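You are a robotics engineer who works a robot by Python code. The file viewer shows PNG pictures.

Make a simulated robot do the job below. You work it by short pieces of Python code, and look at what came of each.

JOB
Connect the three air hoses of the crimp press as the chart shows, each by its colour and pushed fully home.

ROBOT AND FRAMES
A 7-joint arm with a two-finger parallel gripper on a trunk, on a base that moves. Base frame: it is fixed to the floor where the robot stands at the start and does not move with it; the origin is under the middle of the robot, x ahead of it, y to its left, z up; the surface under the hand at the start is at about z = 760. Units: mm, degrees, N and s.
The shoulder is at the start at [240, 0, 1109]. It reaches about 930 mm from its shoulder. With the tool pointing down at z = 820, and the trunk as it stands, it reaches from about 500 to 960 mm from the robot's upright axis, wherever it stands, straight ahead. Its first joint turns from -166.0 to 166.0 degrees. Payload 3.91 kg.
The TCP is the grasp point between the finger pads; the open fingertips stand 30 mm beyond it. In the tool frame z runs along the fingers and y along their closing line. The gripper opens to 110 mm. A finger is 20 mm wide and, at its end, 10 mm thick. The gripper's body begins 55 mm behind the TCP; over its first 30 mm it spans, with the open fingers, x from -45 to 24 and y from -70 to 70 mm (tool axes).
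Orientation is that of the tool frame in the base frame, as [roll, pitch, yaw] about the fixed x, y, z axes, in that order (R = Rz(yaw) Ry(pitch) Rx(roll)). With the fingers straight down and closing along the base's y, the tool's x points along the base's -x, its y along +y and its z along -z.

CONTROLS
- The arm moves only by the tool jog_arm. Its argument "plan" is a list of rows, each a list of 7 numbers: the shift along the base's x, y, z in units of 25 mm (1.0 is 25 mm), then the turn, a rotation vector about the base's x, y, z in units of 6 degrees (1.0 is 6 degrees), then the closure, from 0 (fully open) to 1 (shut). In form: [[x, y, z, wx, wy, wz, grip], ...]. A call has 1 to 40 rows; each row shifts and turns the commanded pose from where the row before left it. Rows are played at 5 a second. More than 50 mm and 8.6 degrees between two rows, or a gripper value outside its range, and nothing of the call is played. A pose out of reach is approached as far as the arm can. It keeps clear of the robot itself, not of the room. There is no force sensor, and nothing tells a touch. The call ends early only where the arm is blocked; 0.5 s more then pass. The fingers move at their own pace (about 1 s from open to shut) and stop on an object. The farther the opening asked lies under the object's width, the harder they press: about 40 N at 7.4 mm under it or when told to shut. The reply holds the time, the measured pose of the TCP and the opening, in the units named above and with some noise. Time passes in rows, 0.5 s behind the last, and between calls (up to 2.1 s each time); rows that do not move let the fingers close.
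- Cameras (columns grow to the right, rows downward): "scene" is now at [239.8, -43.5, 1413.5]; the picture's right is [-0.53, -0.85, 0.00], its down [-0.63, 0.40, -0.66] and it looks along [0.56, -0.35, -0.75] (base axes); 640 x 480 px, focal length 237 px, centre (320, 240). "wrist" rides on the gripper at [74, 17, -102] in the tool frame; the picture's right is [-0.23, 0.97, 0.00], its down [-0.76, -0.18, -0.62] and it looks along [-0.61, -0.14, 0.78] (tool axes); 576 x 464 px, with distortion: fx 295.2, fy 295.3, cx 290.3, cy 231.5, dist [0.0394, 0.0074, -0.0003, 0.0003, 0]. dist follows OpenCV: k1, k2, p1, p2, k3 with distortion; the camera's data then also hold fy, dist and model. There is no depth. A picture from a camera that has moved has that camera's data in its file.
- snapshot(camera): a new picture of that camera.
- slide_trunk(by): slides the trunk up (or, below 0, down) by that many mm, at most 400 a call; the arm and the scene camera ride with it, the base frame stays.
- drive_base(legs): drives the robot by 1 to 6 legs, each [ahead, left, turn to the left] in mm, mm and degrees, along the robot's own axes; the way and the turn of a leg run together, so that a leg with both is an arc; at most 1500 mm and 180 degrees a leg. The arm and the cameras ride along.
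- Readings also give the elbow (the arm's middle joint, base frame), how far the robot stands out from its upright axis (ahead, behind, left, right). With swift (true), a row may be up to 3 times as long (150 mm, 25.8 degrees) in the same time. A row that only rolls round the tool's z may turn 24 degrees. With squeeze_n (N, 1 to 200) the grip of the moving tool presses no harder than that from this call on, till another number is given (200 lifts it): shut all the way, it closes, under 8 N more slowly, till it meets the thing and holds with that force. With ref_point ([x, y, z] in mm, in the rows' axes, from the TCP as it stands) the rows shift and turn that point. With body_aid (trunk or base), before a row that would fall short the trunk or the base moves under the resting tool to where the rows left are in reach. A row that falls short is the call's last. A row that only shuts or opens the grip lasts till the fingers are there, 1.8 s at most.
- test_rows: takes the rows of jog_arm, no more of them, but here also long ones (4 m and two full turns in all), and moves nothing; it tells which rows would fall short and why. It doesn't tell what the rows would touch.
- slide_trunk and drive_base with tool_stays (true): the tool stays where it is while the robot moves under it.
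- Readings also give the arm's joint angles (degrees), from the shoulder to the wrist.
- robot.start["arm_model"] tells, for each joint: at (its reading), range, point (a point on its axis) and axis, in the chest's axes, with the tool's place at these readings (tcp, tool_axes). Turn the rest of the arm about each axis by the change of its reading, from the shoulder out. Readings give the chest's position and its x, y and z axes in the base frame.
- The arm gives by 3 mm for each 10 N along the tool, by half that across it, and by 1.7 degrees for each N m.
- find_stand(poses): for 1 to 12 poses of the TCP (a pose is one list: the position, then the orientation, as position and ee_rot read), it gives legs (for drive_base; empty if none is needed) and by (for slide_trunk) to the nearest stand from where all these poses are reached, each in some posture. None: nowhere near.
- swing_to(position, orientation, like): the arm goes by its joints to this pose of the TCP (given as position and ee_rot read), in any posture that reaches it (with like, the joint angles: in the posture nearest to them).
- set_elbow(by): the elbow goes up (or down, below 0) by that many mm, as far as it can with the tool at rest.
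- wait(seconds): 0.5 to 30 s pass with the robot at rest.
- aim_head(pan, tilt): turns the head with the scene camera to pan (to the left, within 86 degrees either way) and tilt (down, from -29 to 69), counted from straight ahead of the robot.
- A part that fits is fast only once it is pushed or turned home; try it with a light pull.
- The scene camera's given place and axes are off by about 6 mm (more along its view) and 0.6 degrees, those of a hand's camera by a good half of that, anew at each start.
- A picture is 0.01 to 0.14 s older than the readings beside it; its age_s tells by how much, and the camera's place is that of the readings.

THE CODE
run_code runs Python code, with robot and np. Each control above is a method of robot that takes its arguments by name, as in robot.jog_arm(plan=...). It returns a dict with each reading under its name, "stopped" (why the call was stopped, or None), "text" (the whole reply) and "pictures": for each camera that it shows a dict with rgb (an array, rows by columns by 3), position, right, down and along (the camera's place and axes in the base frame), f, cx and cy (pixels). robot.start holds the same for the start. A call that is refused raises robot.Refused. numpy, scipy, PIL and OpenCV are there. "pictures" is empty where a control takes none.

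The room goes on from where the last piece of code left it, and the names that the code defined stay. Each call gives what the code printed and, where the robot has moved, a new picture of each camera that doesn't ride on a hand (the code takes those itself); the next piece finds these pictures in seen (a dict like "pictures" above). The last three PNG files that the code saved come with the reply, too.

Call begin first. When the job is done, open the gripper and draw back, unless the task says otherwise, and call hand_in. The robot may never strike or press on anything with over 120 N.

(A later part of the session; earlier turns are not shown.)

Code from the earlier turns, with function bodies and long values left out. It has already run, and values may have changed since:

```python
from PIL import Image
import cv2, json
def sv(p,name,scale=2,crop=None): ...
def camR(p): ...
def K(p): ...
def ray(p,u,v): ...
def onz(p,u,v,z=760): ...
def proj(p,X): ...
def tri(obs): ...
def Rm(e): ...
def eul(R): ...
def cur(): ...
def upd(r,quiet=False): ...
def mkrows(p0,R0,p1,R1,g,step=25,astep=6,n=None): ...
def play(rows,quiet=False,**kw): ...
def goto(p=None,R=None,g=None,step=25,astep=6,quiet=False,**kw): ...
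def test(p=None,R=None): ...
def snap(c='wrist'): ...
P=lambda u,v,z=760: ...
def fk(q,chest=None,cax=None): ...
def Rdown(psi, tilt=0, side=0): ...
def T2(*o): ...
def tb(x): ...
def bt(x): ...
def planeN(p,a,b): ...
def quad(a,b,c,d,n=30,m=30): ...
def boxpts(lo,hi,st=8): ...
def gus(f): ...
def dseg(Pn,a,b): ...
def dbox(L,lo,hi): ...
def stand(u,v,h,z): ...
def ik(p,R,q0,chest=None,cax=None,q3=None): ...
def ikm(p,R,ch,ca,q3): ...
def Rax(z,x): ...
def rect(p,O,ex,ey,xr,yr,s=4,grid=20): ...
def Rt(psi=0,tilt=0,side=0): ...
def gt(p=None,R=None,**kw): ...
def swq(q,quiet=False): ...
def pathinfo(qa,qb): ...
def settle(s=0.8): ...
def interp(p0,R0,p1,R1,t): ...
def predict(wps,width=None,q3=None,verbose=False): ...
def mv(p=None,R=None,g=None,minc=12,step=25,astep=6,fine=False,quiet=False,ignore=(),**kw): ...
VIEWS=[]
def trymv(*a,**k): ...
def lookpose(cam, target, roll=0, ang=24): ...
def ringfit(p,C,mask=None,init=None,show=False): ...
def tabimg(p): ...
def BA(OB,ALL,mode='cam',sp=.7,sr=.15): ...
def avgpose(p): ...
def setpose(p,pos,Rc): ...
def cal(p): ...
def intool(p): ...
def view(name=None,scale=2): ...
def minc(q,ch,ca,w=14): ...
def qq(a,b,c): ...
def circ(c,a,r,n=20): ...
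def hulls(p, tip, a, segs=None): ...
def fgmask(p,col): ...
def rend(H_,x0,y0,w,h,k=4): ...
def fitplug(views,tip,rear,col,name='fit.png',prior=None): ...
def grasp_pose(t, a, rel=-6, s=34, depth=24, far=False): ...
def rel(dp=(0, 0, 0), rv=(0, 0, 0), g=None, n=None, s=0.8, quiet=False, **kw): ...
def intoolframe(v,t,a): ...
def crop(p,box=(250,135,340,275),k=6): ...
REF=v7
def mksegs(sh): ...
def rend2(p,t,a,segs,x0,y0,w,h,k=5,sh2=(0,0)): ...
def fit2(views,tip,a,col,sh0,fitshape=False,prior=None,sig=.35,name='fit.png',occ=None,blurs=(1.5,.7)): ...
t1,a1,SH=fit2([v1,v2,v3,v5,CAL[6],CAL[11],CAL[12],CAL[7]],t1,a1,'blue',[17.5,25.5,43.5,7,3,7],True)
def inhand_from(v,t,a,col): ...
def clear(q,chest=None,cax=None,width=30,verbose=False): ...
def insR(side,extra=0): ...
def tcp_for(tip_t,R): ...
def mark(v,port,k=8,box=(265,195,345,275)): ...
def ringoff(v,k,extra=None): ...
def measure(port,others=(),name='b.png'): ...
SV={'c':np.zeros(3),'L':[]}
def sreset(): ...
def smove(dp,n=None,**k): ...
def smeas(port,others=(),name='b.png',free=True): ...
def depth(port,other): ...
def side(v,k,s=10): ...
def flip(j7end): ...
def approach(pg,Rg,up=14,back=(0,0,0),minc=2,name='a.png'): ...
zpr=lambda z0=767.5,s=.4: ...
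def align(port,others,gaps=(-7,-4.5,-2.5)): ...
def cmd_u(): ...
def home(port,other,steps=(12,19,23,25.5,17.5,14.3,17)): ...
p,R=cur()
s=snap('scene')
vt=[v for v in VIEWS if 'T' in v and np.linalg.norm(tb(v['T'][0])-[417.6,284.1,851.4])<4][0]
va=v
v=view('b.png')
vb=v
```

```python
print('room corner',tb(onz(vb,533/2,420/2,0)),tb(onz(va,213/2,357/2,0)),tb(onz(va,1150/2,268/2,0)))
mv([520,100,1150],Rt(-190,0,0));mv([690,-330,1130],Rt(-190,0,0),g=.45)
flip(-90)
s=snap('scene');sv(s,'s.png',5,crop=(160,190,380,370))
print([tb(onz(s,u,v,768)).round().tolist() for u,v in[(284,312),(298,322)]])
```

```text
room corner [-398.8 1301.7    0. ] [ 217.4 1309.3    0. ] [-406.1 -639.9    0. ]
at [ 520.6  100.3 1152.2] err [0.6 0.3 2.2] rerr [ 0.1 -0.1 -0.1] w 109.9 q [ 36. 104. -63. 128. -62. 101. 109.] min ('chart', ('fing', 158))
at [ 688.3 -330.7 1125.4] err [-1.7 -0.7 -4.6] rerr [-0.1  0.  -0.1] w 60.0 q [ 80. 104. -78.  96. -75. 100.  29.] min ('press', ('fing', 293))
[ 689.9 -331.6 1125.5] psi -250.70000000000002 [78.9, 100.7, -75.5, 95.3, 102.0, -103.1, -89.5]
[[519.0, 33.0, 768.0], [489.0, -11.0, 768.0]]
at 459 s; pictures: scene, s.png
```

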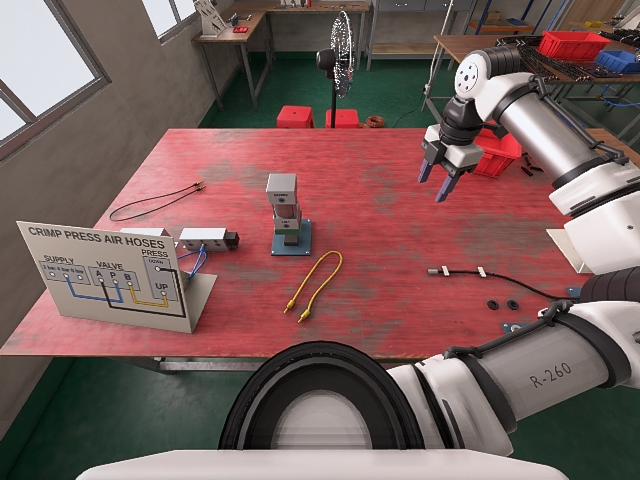

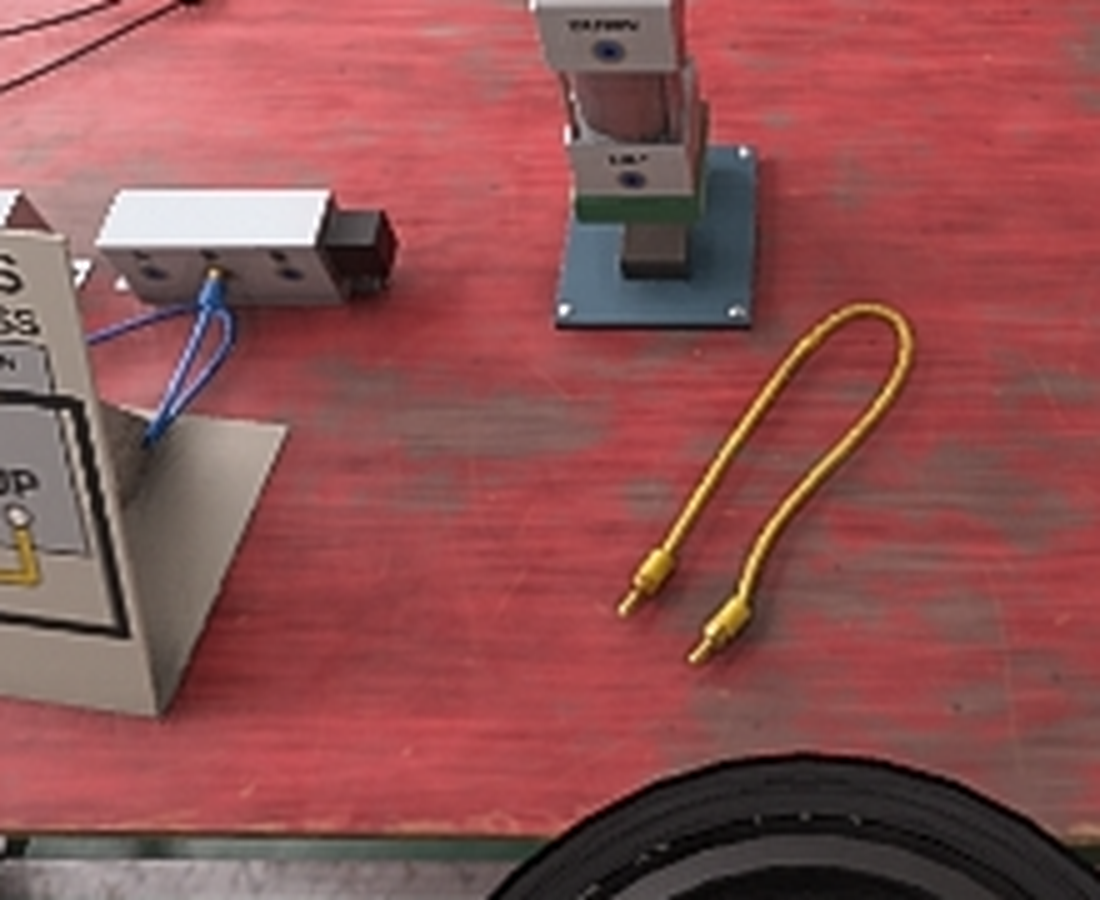

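```python
print(predict([(bt([600,-60,1000]),Rt(110)),(bt([520,-35,790]),Rt(145))]))
mv([600,-60,1000],Rt(100))
mv([545,0,870],Rt(70,0,0));v1=view('a.png')
mv([530,-30,860],Rt(145,0,0));v2=view('b.png')
```

```text
({'chart': ('body', 242), 'press': ('body', 85), 'valve': ('body', 274), 'supply': ('body', 487)}, np.float64(0.00434995622395302), array([  81.7,   45.5, -113.4,  137.4,   43.8, -108.9,  -87.1]))
at [ 598.7  -59.7 1000.6] err [-1.3  0.3  0.6] rerr [ 0.1 -0.2 -0.4] w 60.0 q [ 64.  98. -87. 132.  98. -87. -31.] min ('press', ('body', 83))
at [544.5   4.2 870.2] err [-0.5  4.2  0.2] rerr [ 0.1 -0.1  0.3] w 60.0 q [  53.   90. -106.  138.   78.  -79.   16.] min ('press', ('body', 124))
at [531.7 -34.  861.4] err [ 1.7 -4.   1.4] rerr [-0.3 -0.1  0.1] w 60.0 q [  58.   97. -114.  141.   75.  -70.  -60.] min ('press', ('cam', 145))
at 470 s; pictures: scene, a.png, b.png
```

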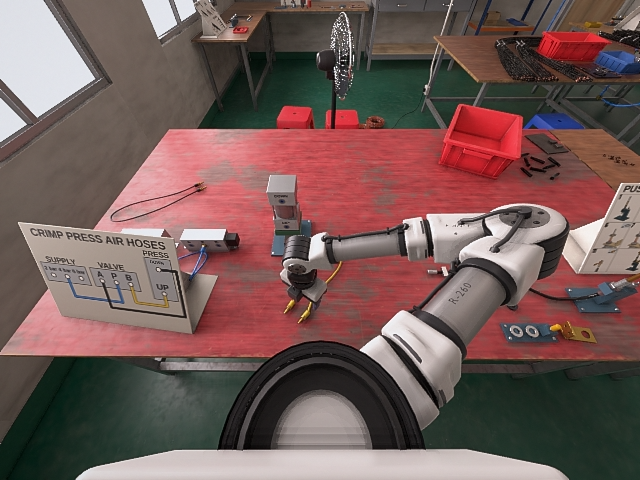

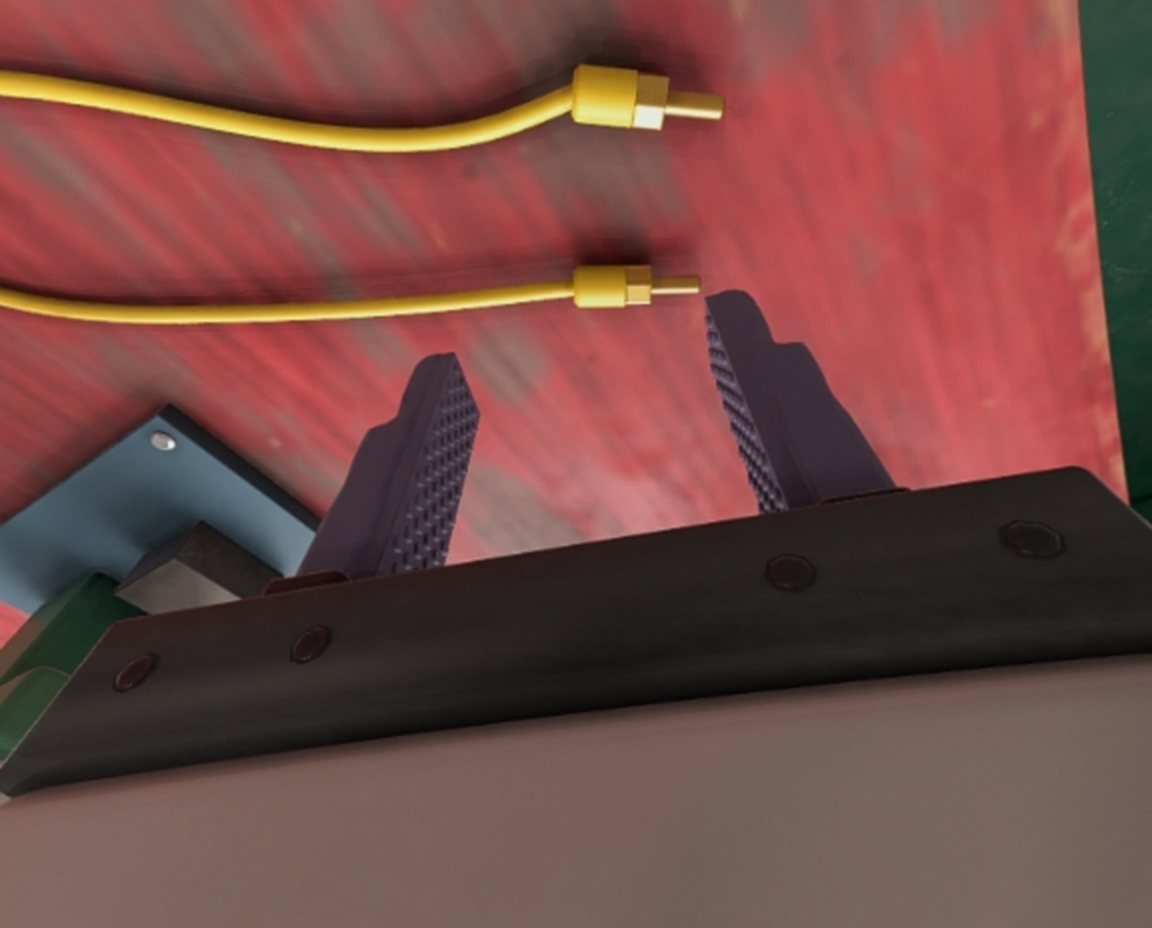

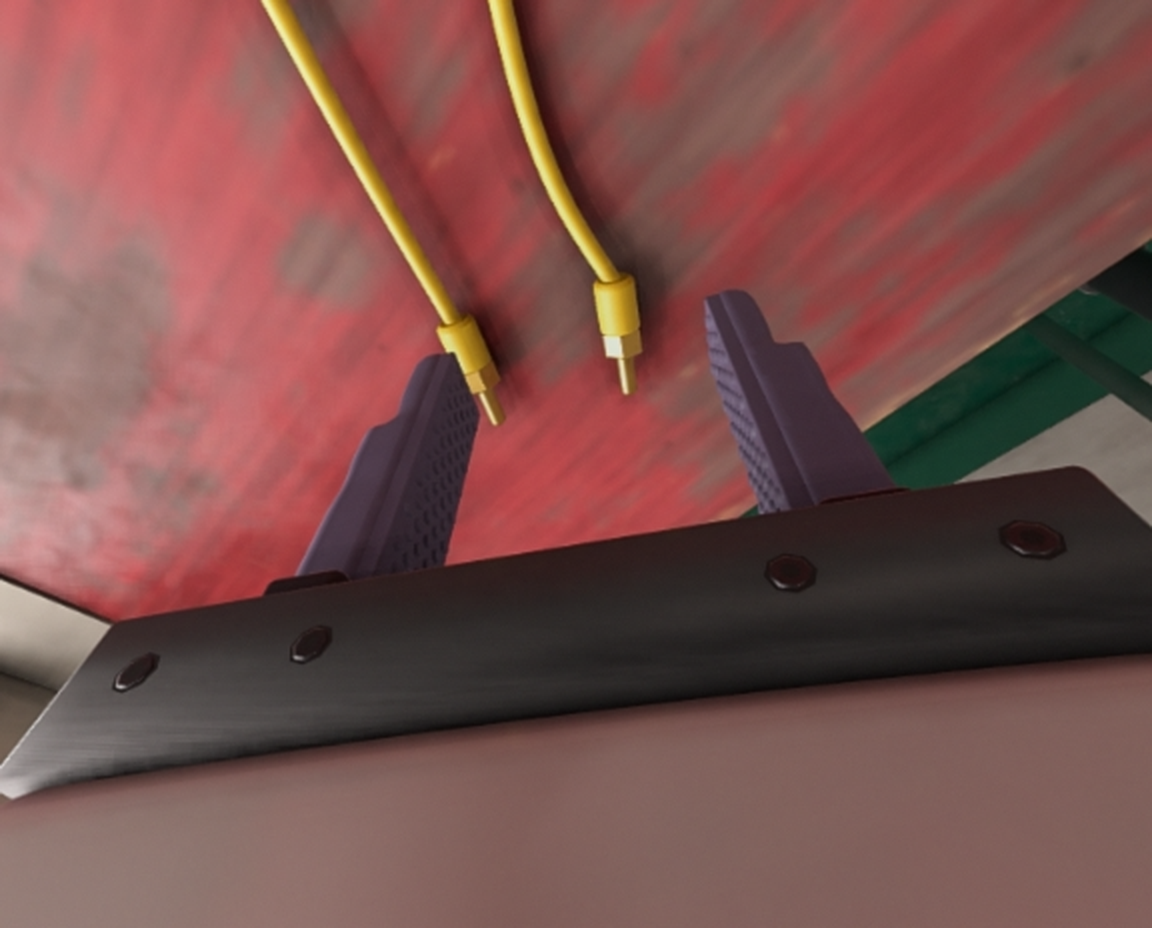

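```python
mv([515,-30,850],Rt(205,0,0));v3=view()
def initplug(*o):
    # o: (view,tipU,tipV,rearU,rearV) in 2x pixels
    t=T2(*[(x[0],x[1],x[2]) for x in o])[0];r_=T2(*[(x[0],x[3],x[4]) for x in o])[0];return t,(r_-t)/np.linalg.norm(r_-t)
t3,a3=initplug((v1,724,107,573,95),(v2,628,392,613,278))
t3,a3,SHY=fit2([v1,v2,v3],t3,a3,'yellow',SH+[0,0,.5,.5,0,0],True,blurs=(2.5,1.5,.7))
```

```text
at [514.2 -29.2 846.6] err [-0.8  0.8 -3.4] rerr [-0.1 -0.  -0.2] w 60.0 q [  54.  102. -120.  142.   73.  -63. -114.] min ('press', ('cam', 120))
tip [486.7  -9.9 768.7] grip pt [514.  -31.  768.2] heading 142.2 pitch 0.8 shape [17.22, 25.53, 44.97, 8.19, 3.44, 7.32] shifts [ 0.1  0.2  0.5 -0.5  0.   0.4]
at 473 s; pictures: scene, fit.png
```

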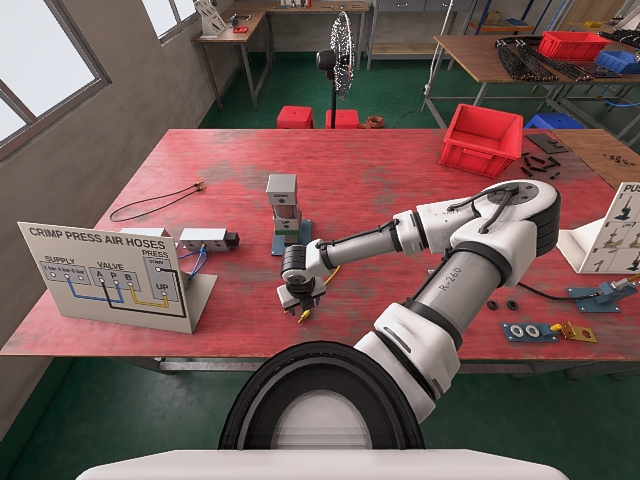

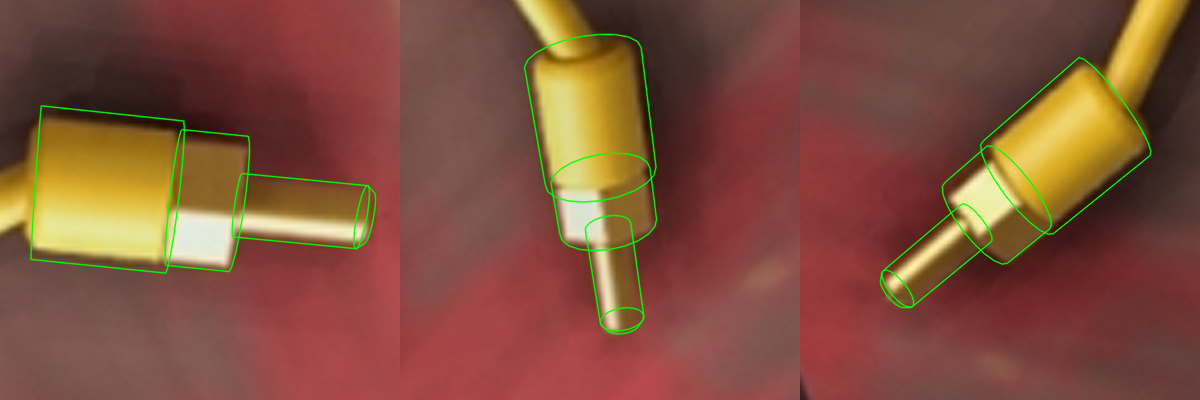

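```python
_fg0=fgmask
def fgmask(p,col):
    br,sl=_fg0(p,col);im=p['rgb'].astype(np.float32)
    return np.maximum(br,1/(1+np.exp(-np.clip((im[...,1]-175)/6,-30,30)))*(im[...,0]>im[...,2])),sl
t3,a3,SHY=fit2([v1,v2,v3],t3,a3,'yellow',SHY,True,prior=zpr(),name=None)
pg,Rg=grasp_pose(t3,a3,rel=-4,s=34.5,depth=23.8);print(tb(pg),'corner z',[(pg+Rg@[x,0,30])[2].round(1) for x in(-10,10)])
mv(tb(pg)+[0,0,45],Rg,g=.71)
v4=view()
v5=approach(pg,Rg,up=18)
t3,a3,_=fit2([v1,v2,v3,v4,v5],t3,a3,'yellow',SHY,False,prior=zpr())
```

```text
tip [486.7  -9.9 768.5] grip pt [514.  -31.  767.4] heading 142.2 pitch 1.9 shape [17.04, 25.13, 44.75, 8.22, 3.46, 7.37] shifts [ 0.1  0.4  0.4 -0.3  0.1  0.5]
[513.3 -30.5 791.2] corner z [np.float64(760.8), np.float64(761.6)]
at [513.9 -31.3 836.9] err [ 0.6 -0.8  0.7] rerr [0.5 0.1 0.1] w 32.2 q [  58.   92. -118.  142.   67.  -73.  -54.] min ('press', ('cam', 165))
at [512.9 -27.5 813.2] err [-0.4  3.1  4. ] rerr [-0.2  0.3  0.1] w 32.2 q [  56.   89. -121.  141.   63.  -73.  -53.] min ('press', ('cam', 163))
at [513.6 -31.6 790.3] w 32.2 stop None q [  56.   88. -125.  139.   59.  -71.  -53.] min ('press', ('cam', 162))
tcp err [ 0.7 -1.4 -0.8]
tip [486.8  -9.9 768.4] grip pt [514.1 -31.1 767.3] heading 142.1 pitch 1.9 shape [17.04, 25.13, 44.75, 8.22, 3.46, 7.37] shifts [ 0.2  0.4  0.5 -0.3  0.   0.6  0.2 -0.3  0.  -0.7]
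at 483 s; pictures: scene, a.png, fit.png
```

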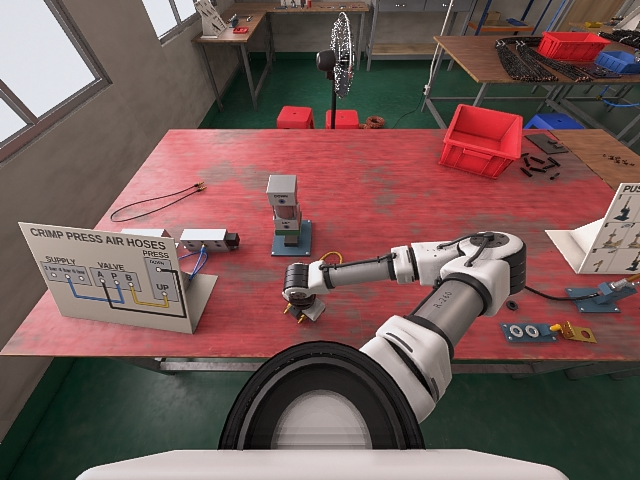

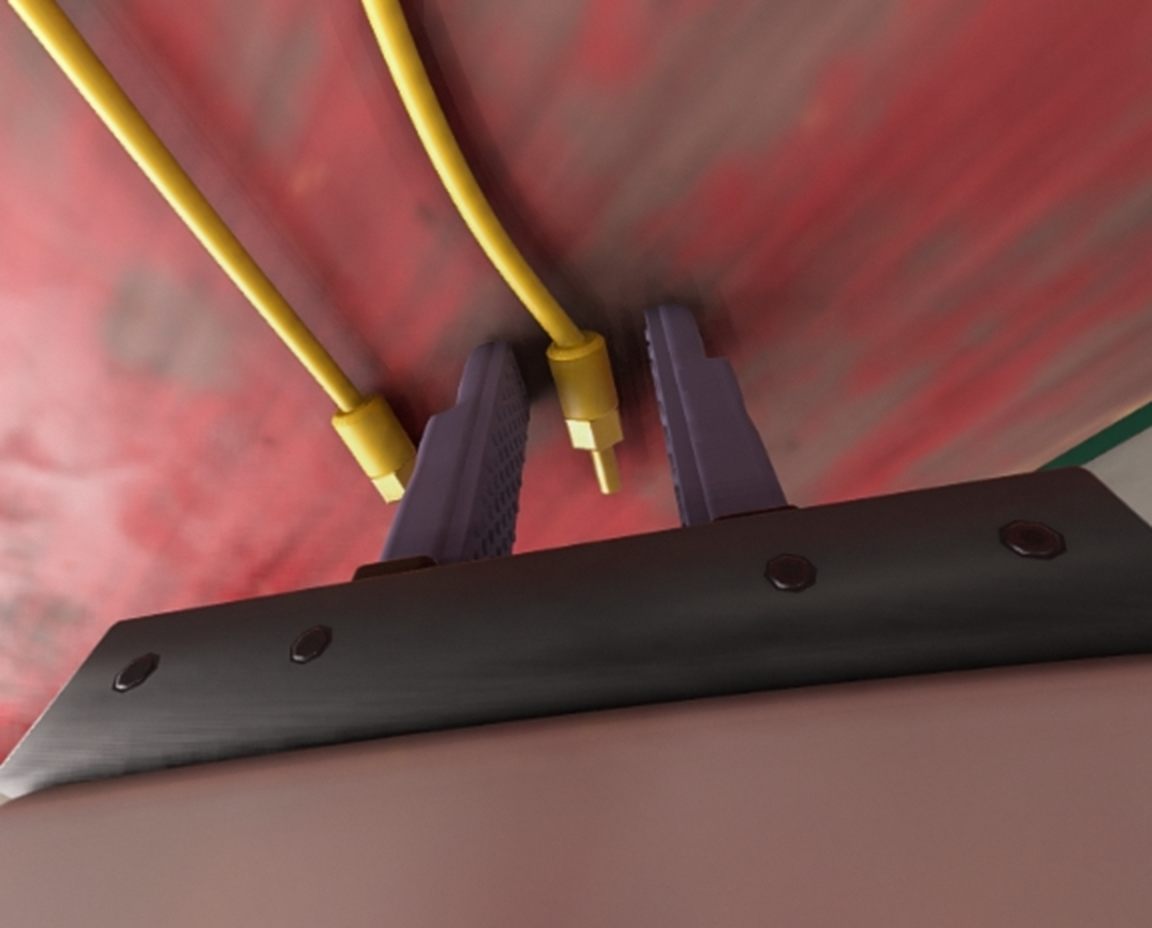

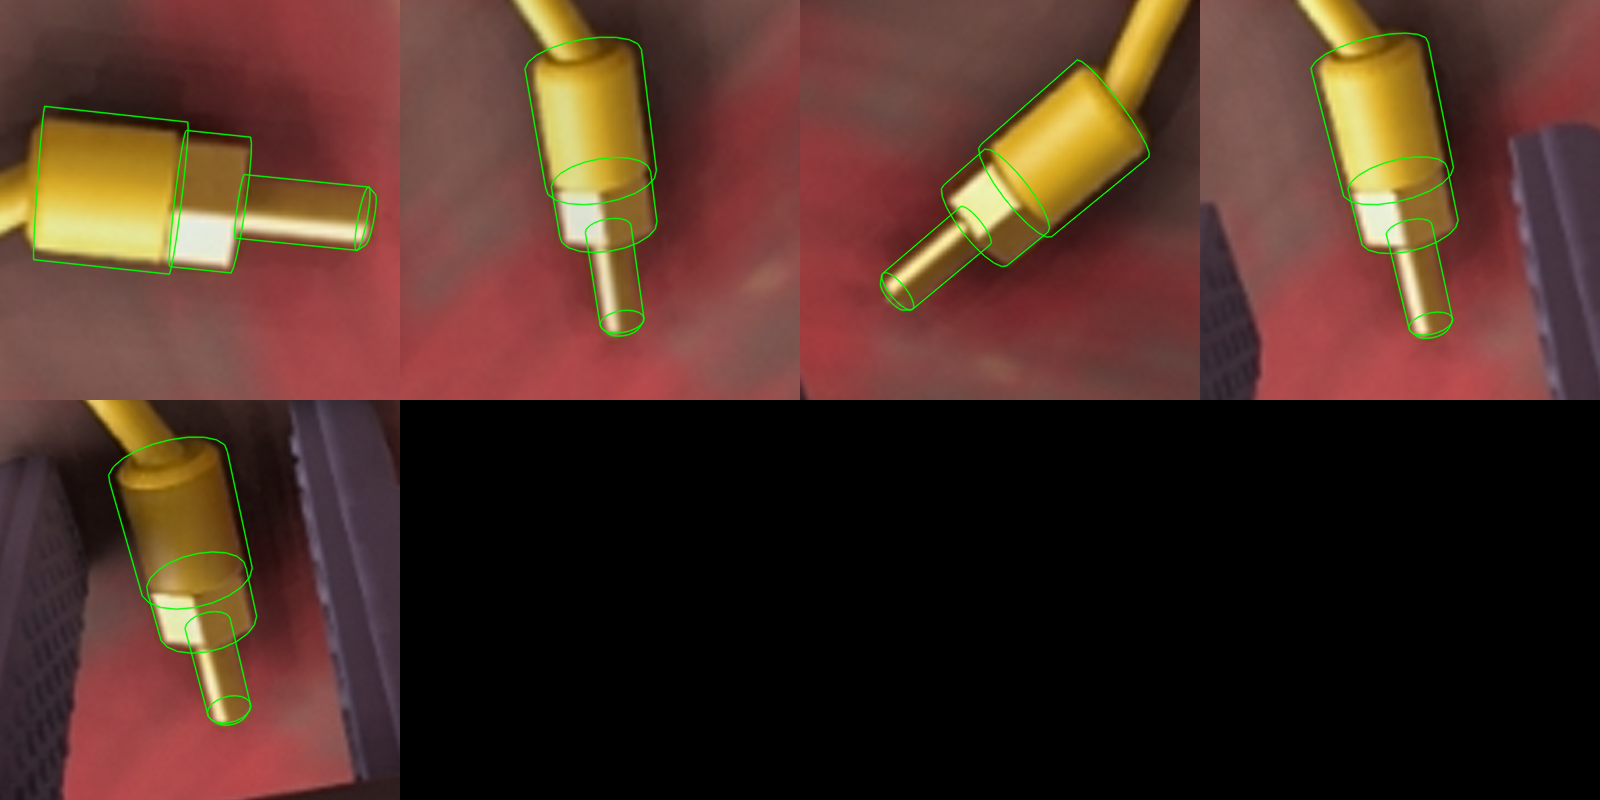

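```python
tt,aa=intoolframe(v5,t3,a3);print(tt,aa*100,np.degrees(np.arctan2(aa[2],aa[0])))
rel(g=1.0,n=1,squeeze_n=14)
rel(g=1.0,n=3,squeeze_n=200)
rel([0,0,22],n=4)
v7=view()
def handov(v,t,a,box=(262,155,322,260),k=9):
    im=crop(v,box,k).copy();f=lambda uv:np.round(((uv-box[:2]+.5)*k-.5)*16).astype(np.int32);p=intool(v)
    for s_,r_ in ((.7,3.),(17.5,7.),(25.9,7.),(42.8,7.)): cv2.polylines(im,[f(proj(p,circ(t+a*s_,a,r_,32)))],True,(255,255,255),1,cv2.LINE_AA,4)
    return im
ax=lambda d:np.array([np.cos(np.radians(d)),0,np.sin(np.radians(d))])
HT=np.array([tt[0]+.3,0,tt[2]]);HA=ax(np.degrees(np.arctan2(aa[2],aa[0])))
Image.fromarray(np.hstack([handov(REF,np.array([-34.2,0,19.3]),ax(7.7)),handov(v7,HT,HA),crop(v7,(262,155,322,260),9)])).save('a.png')
```

```text
[-35.8  -0.8  20.4] [99.7  0.3  7.6] 4.347584787132666
at [513.1 -31.8 790.3] w 13.7 stop None q [  56.   87. -125.  139.   59.  -72.  -52.] min ('press', ('cam', 163))
at [512.1 -33.1 789.8] w 13.2 stop None q [  56.   87. -125.  139.   59.  -72.  -52.] min ('press', ('cam', 163))
at [512.6 -31.4 813. ] w 13.1 stop None q [  57.   90. -121.  141.   62.  -72.  -53.] min ('press', ('cam', 165))
at 490 s; pictures: scene, a.png
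```

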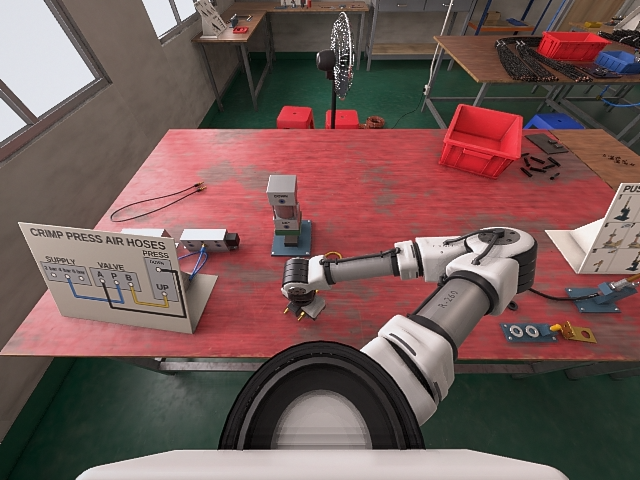

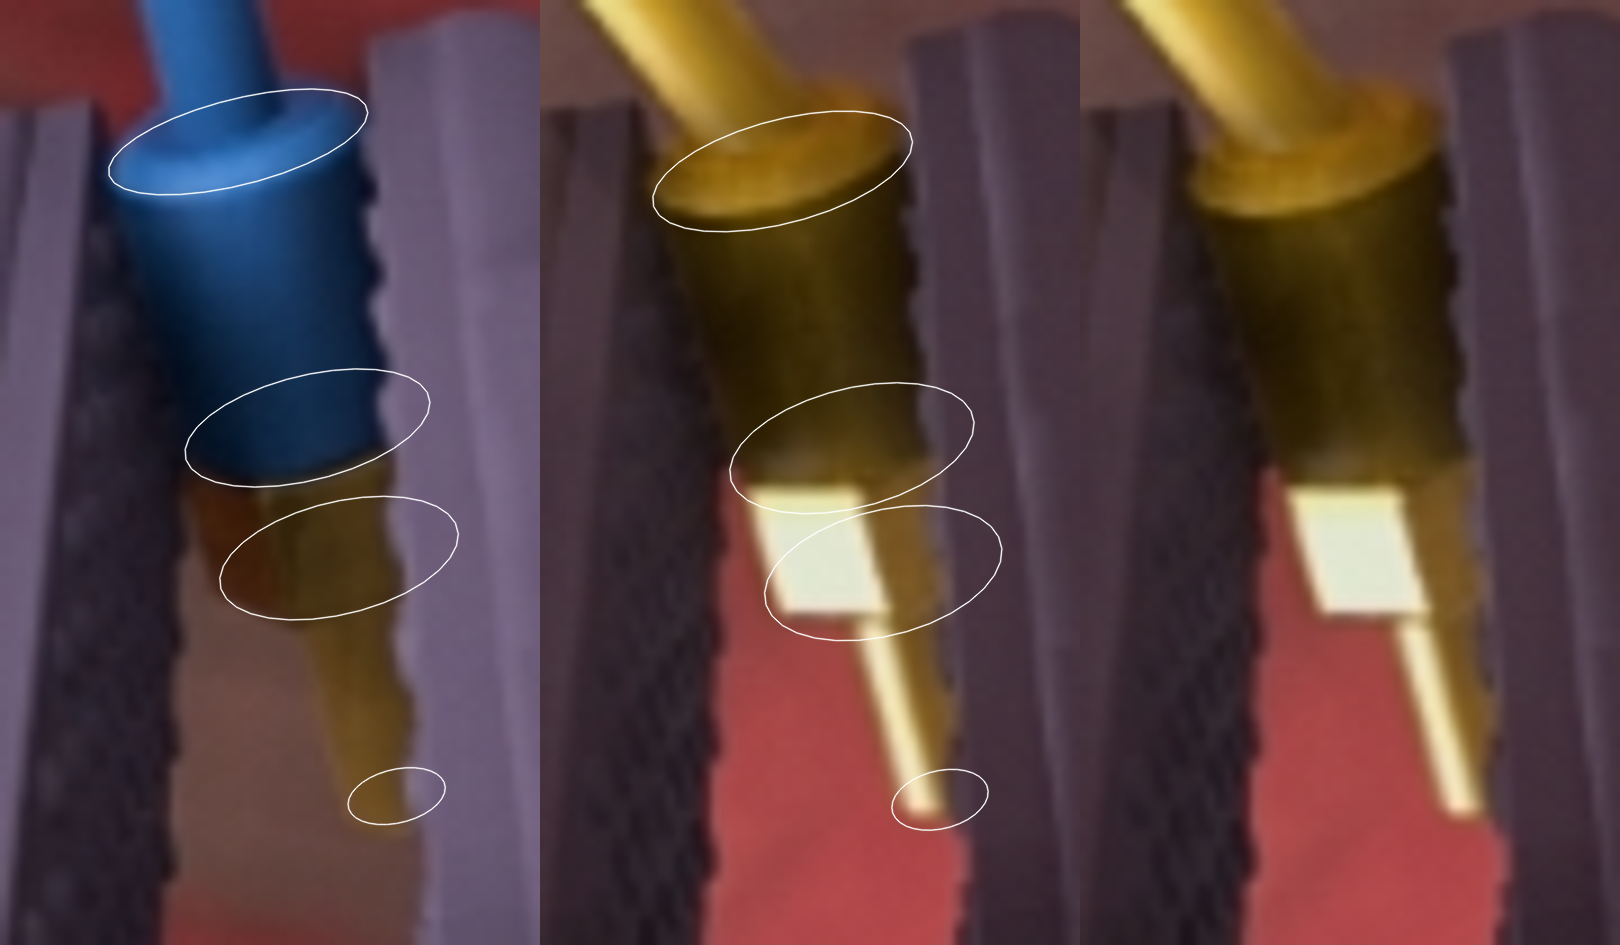

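```python
HT=np.array([-34.7,0,21.0]);HA=ax(4.5);HELD=True
mv([505,60,815],Rt(110,-3,0),step=15)
mv([560,150,818],Rt(70,-4,0),step=15)
s=snap('scene');sv(s,'s.png',4,crop=(160,190,380,370))
mv([660,190,822],Rt(35,-4,0),step=15)
v=view('a.png');s=snap('scene');sv(s,'s2.png',4,crop=(160,190,380,370))
```

```text
at [505.3  60.2 816.2] err [0.3 0.2 1.2] rerr [-0.5  0.1 -0. ] w 13.1 q [  42.   76. -113.  136.   63.  -88.  -11.] min ('chart', ('body', 157))
at [559.8 148.6 817. ] err [-0.2 -1.4 -1. ] rerr [ 0.1 -0.6  0.2] w 13.2 q [  28.   66. -101.  119.   65.  -96.   23.] min ('chart', ('body', 67))
at [658.7 188.7 816.3] err [-1.3 -1.3 -5.7] rerr [-0.   0.2 -0.3] w 13.2 q [ 19.  64. -88.  97.  68. -97.  43.] min ('chart', ('wrist', 45))
at 501 s; pictures: scene, s.png, a.png, s2.png
```

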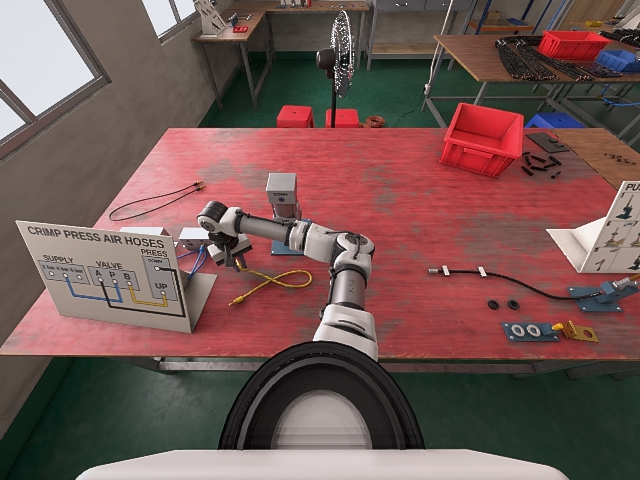

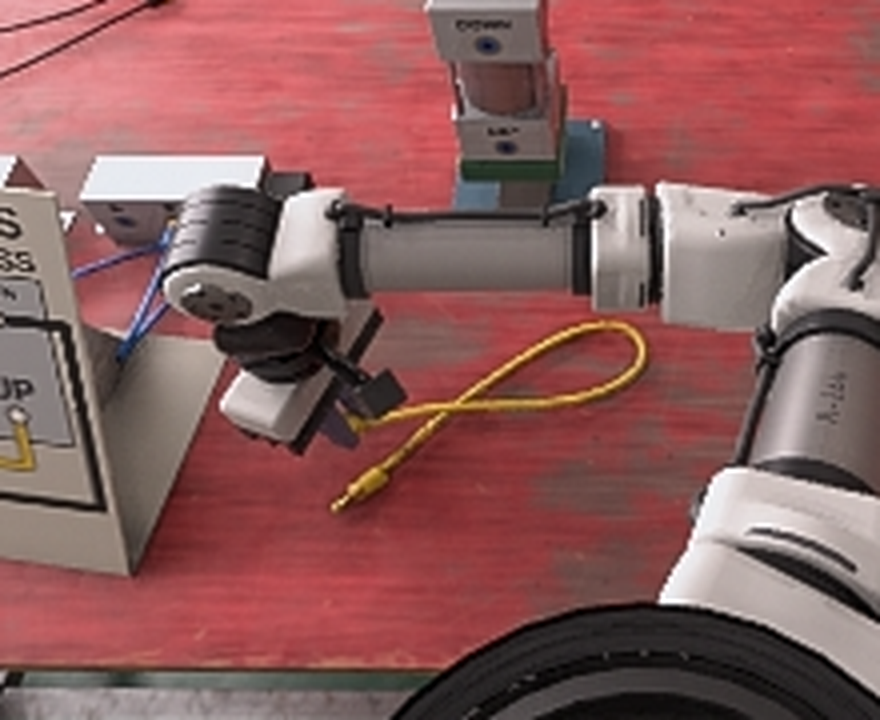

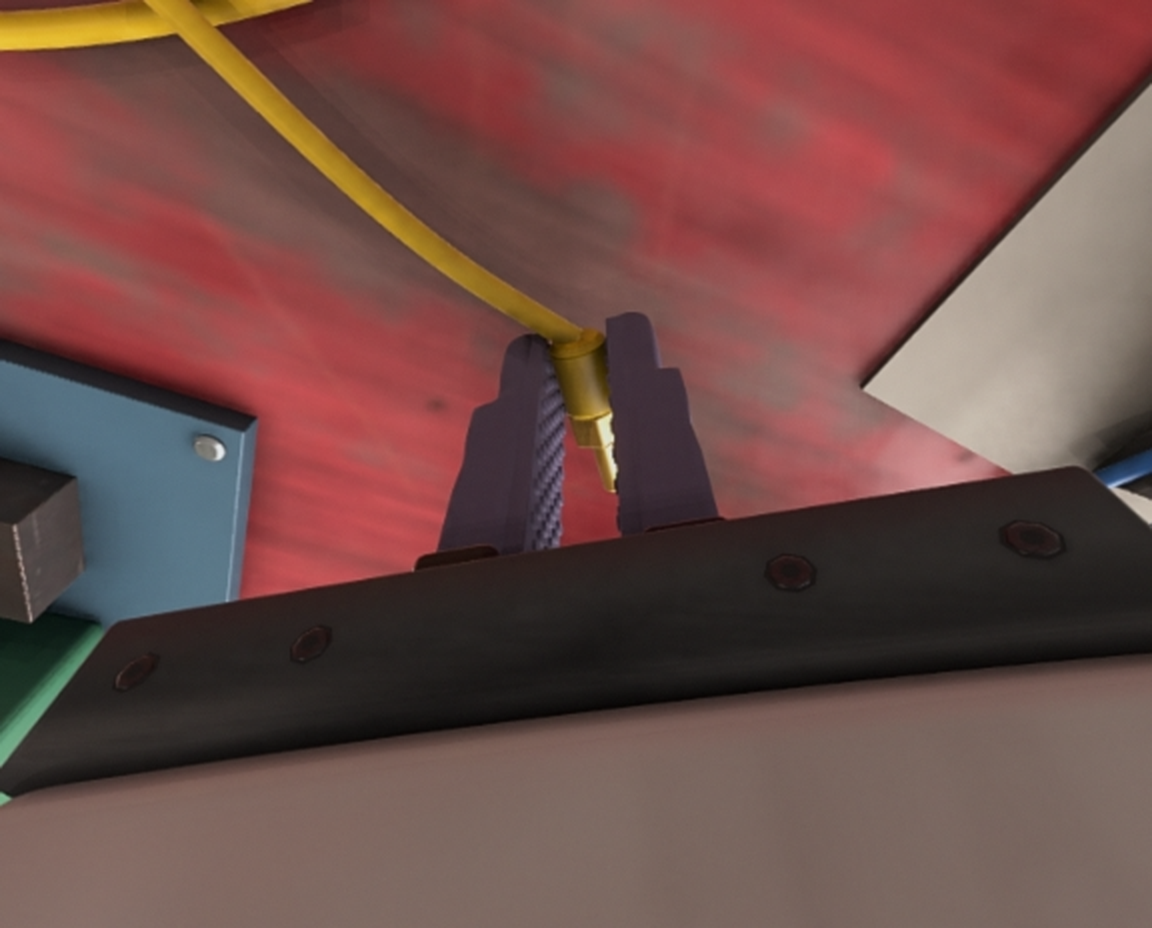

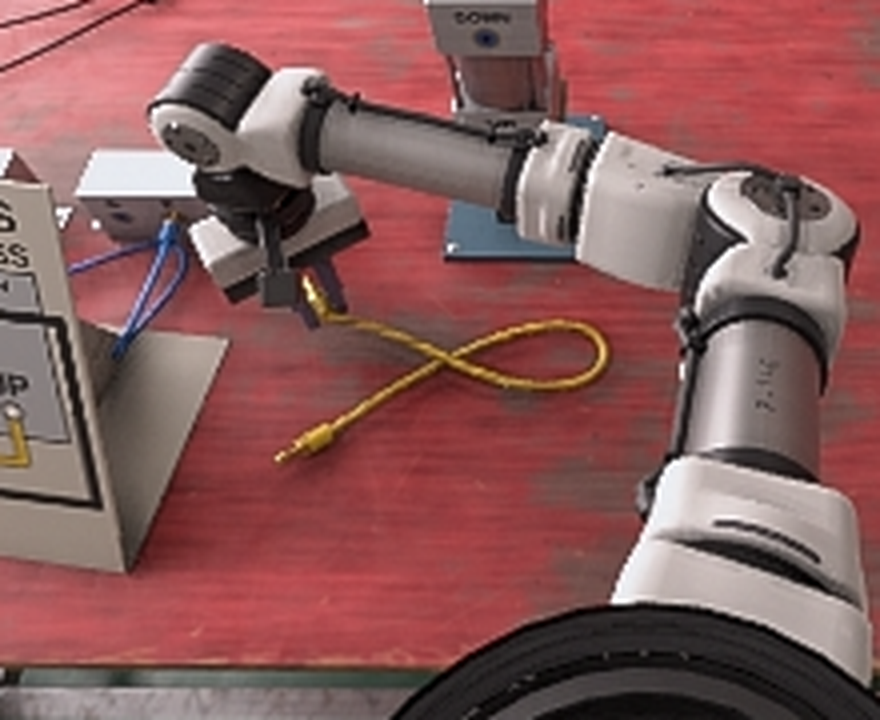

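```python
mv([620,120,900],Rt(40,-4,0),step=15)
mv([600,80,1020],Rt(30,-4,0),step=15)
settle(1.5)
s=snap('scene');sv(s,'s.png',4,crop=(160,150,400,370));v=view('a.png')
```

```text
at [621.6 121.4 899.8] err [ 1.6  1.4 -0.2] rerr [0.1 0.1 0.2] w 13.2 q [  31.   75.  -90.  115.   79. -100.   44.] min ('press', ('body', 54))
at [ 597.1   80.  1025.9] err [-2.9 -0.   5.9] rerr [ 0.  -0.   0.1] w 13.2 q [ 38.  92. -82. 123. 100. -98.  57.] min ('press', ('body', 90))
at 509 s; pictures: scene, s.png, a.png
```

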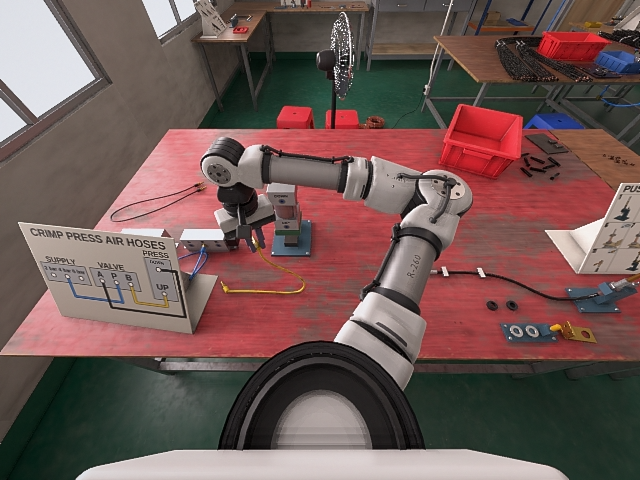

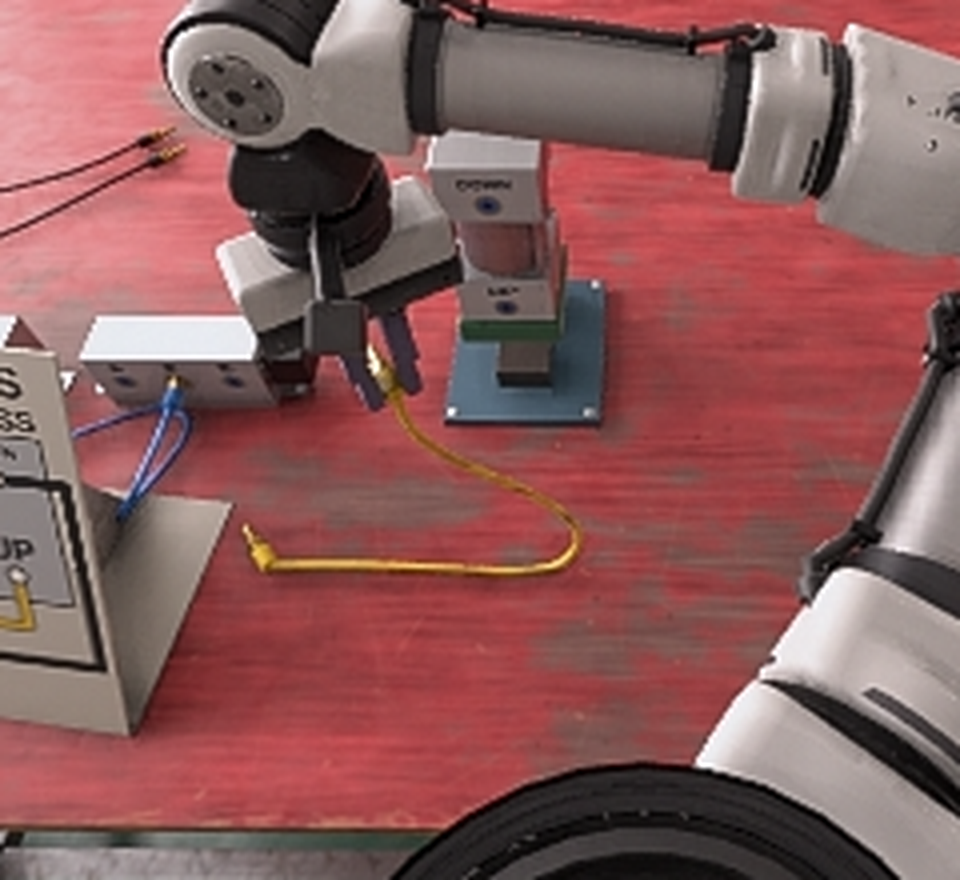

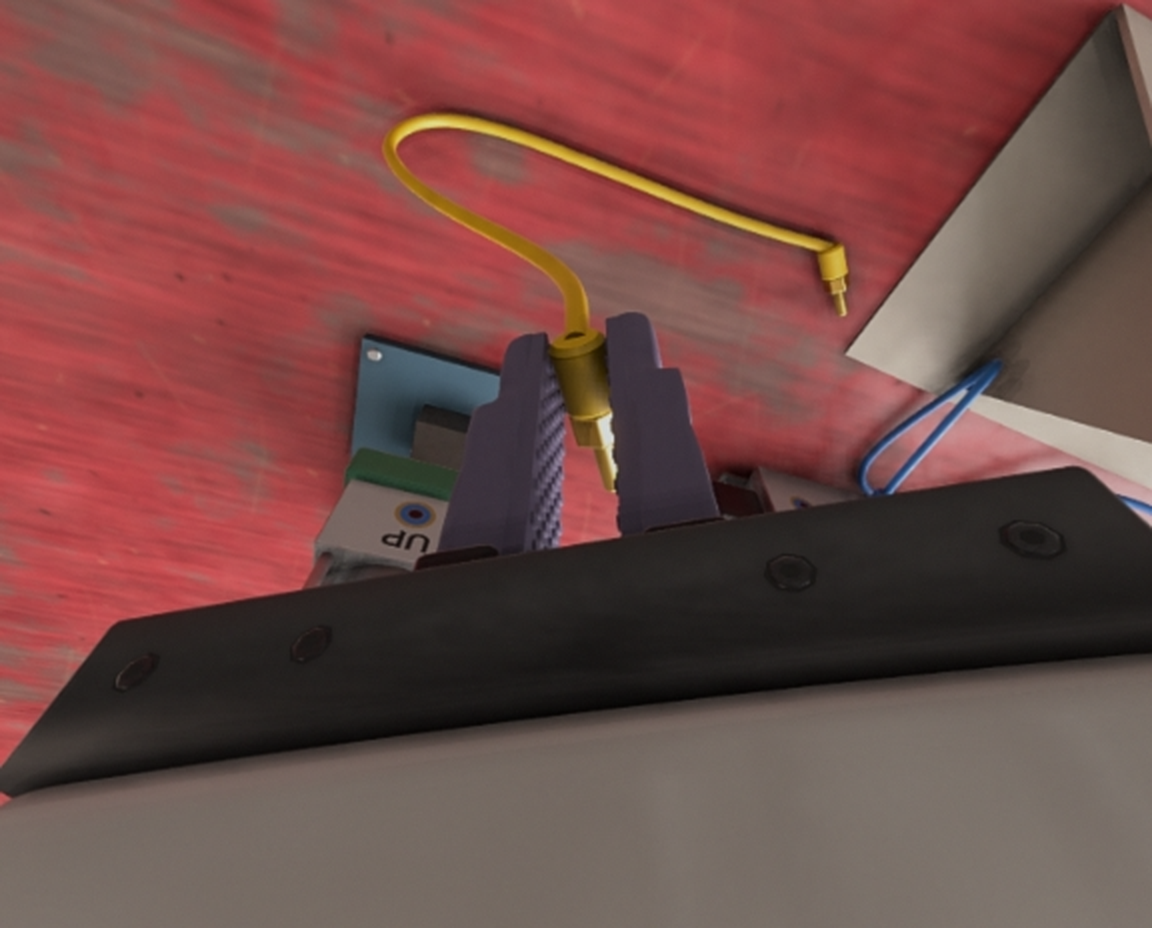

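```python
mv([570,-60,1010],Rt(40,-8,0),step=15)
s=snap('scene');sv(s,'s.png',4,crop=(180,170,420,380))
mv([490,-10,990],Rt(40,-20,0),step=15)
s=snap('scene');sv(s,'s2.png',4,crop=(180,170,420,380));v=view('a.png')
```

```text
at [ 570.   -62.3 1005.5] err [ 0.  -2.3 -4.5] rerr [ 0.2  0.  -0.4] w 13.2 q [ 62.  97. -85. 132. 103. -96.  32.] min ('press', ('body', 119))
at [491.6  -7.5 992. ] err [1.6 2.5 2. ] rerr [ 0.1 -0.   0.2] w 13.1 q [ 49.  98. -89. 138. 112. -97.  50.] min ('press', ('body', 167))
at 516 s; pictures: scene, s.png, s2.png, a.png
```

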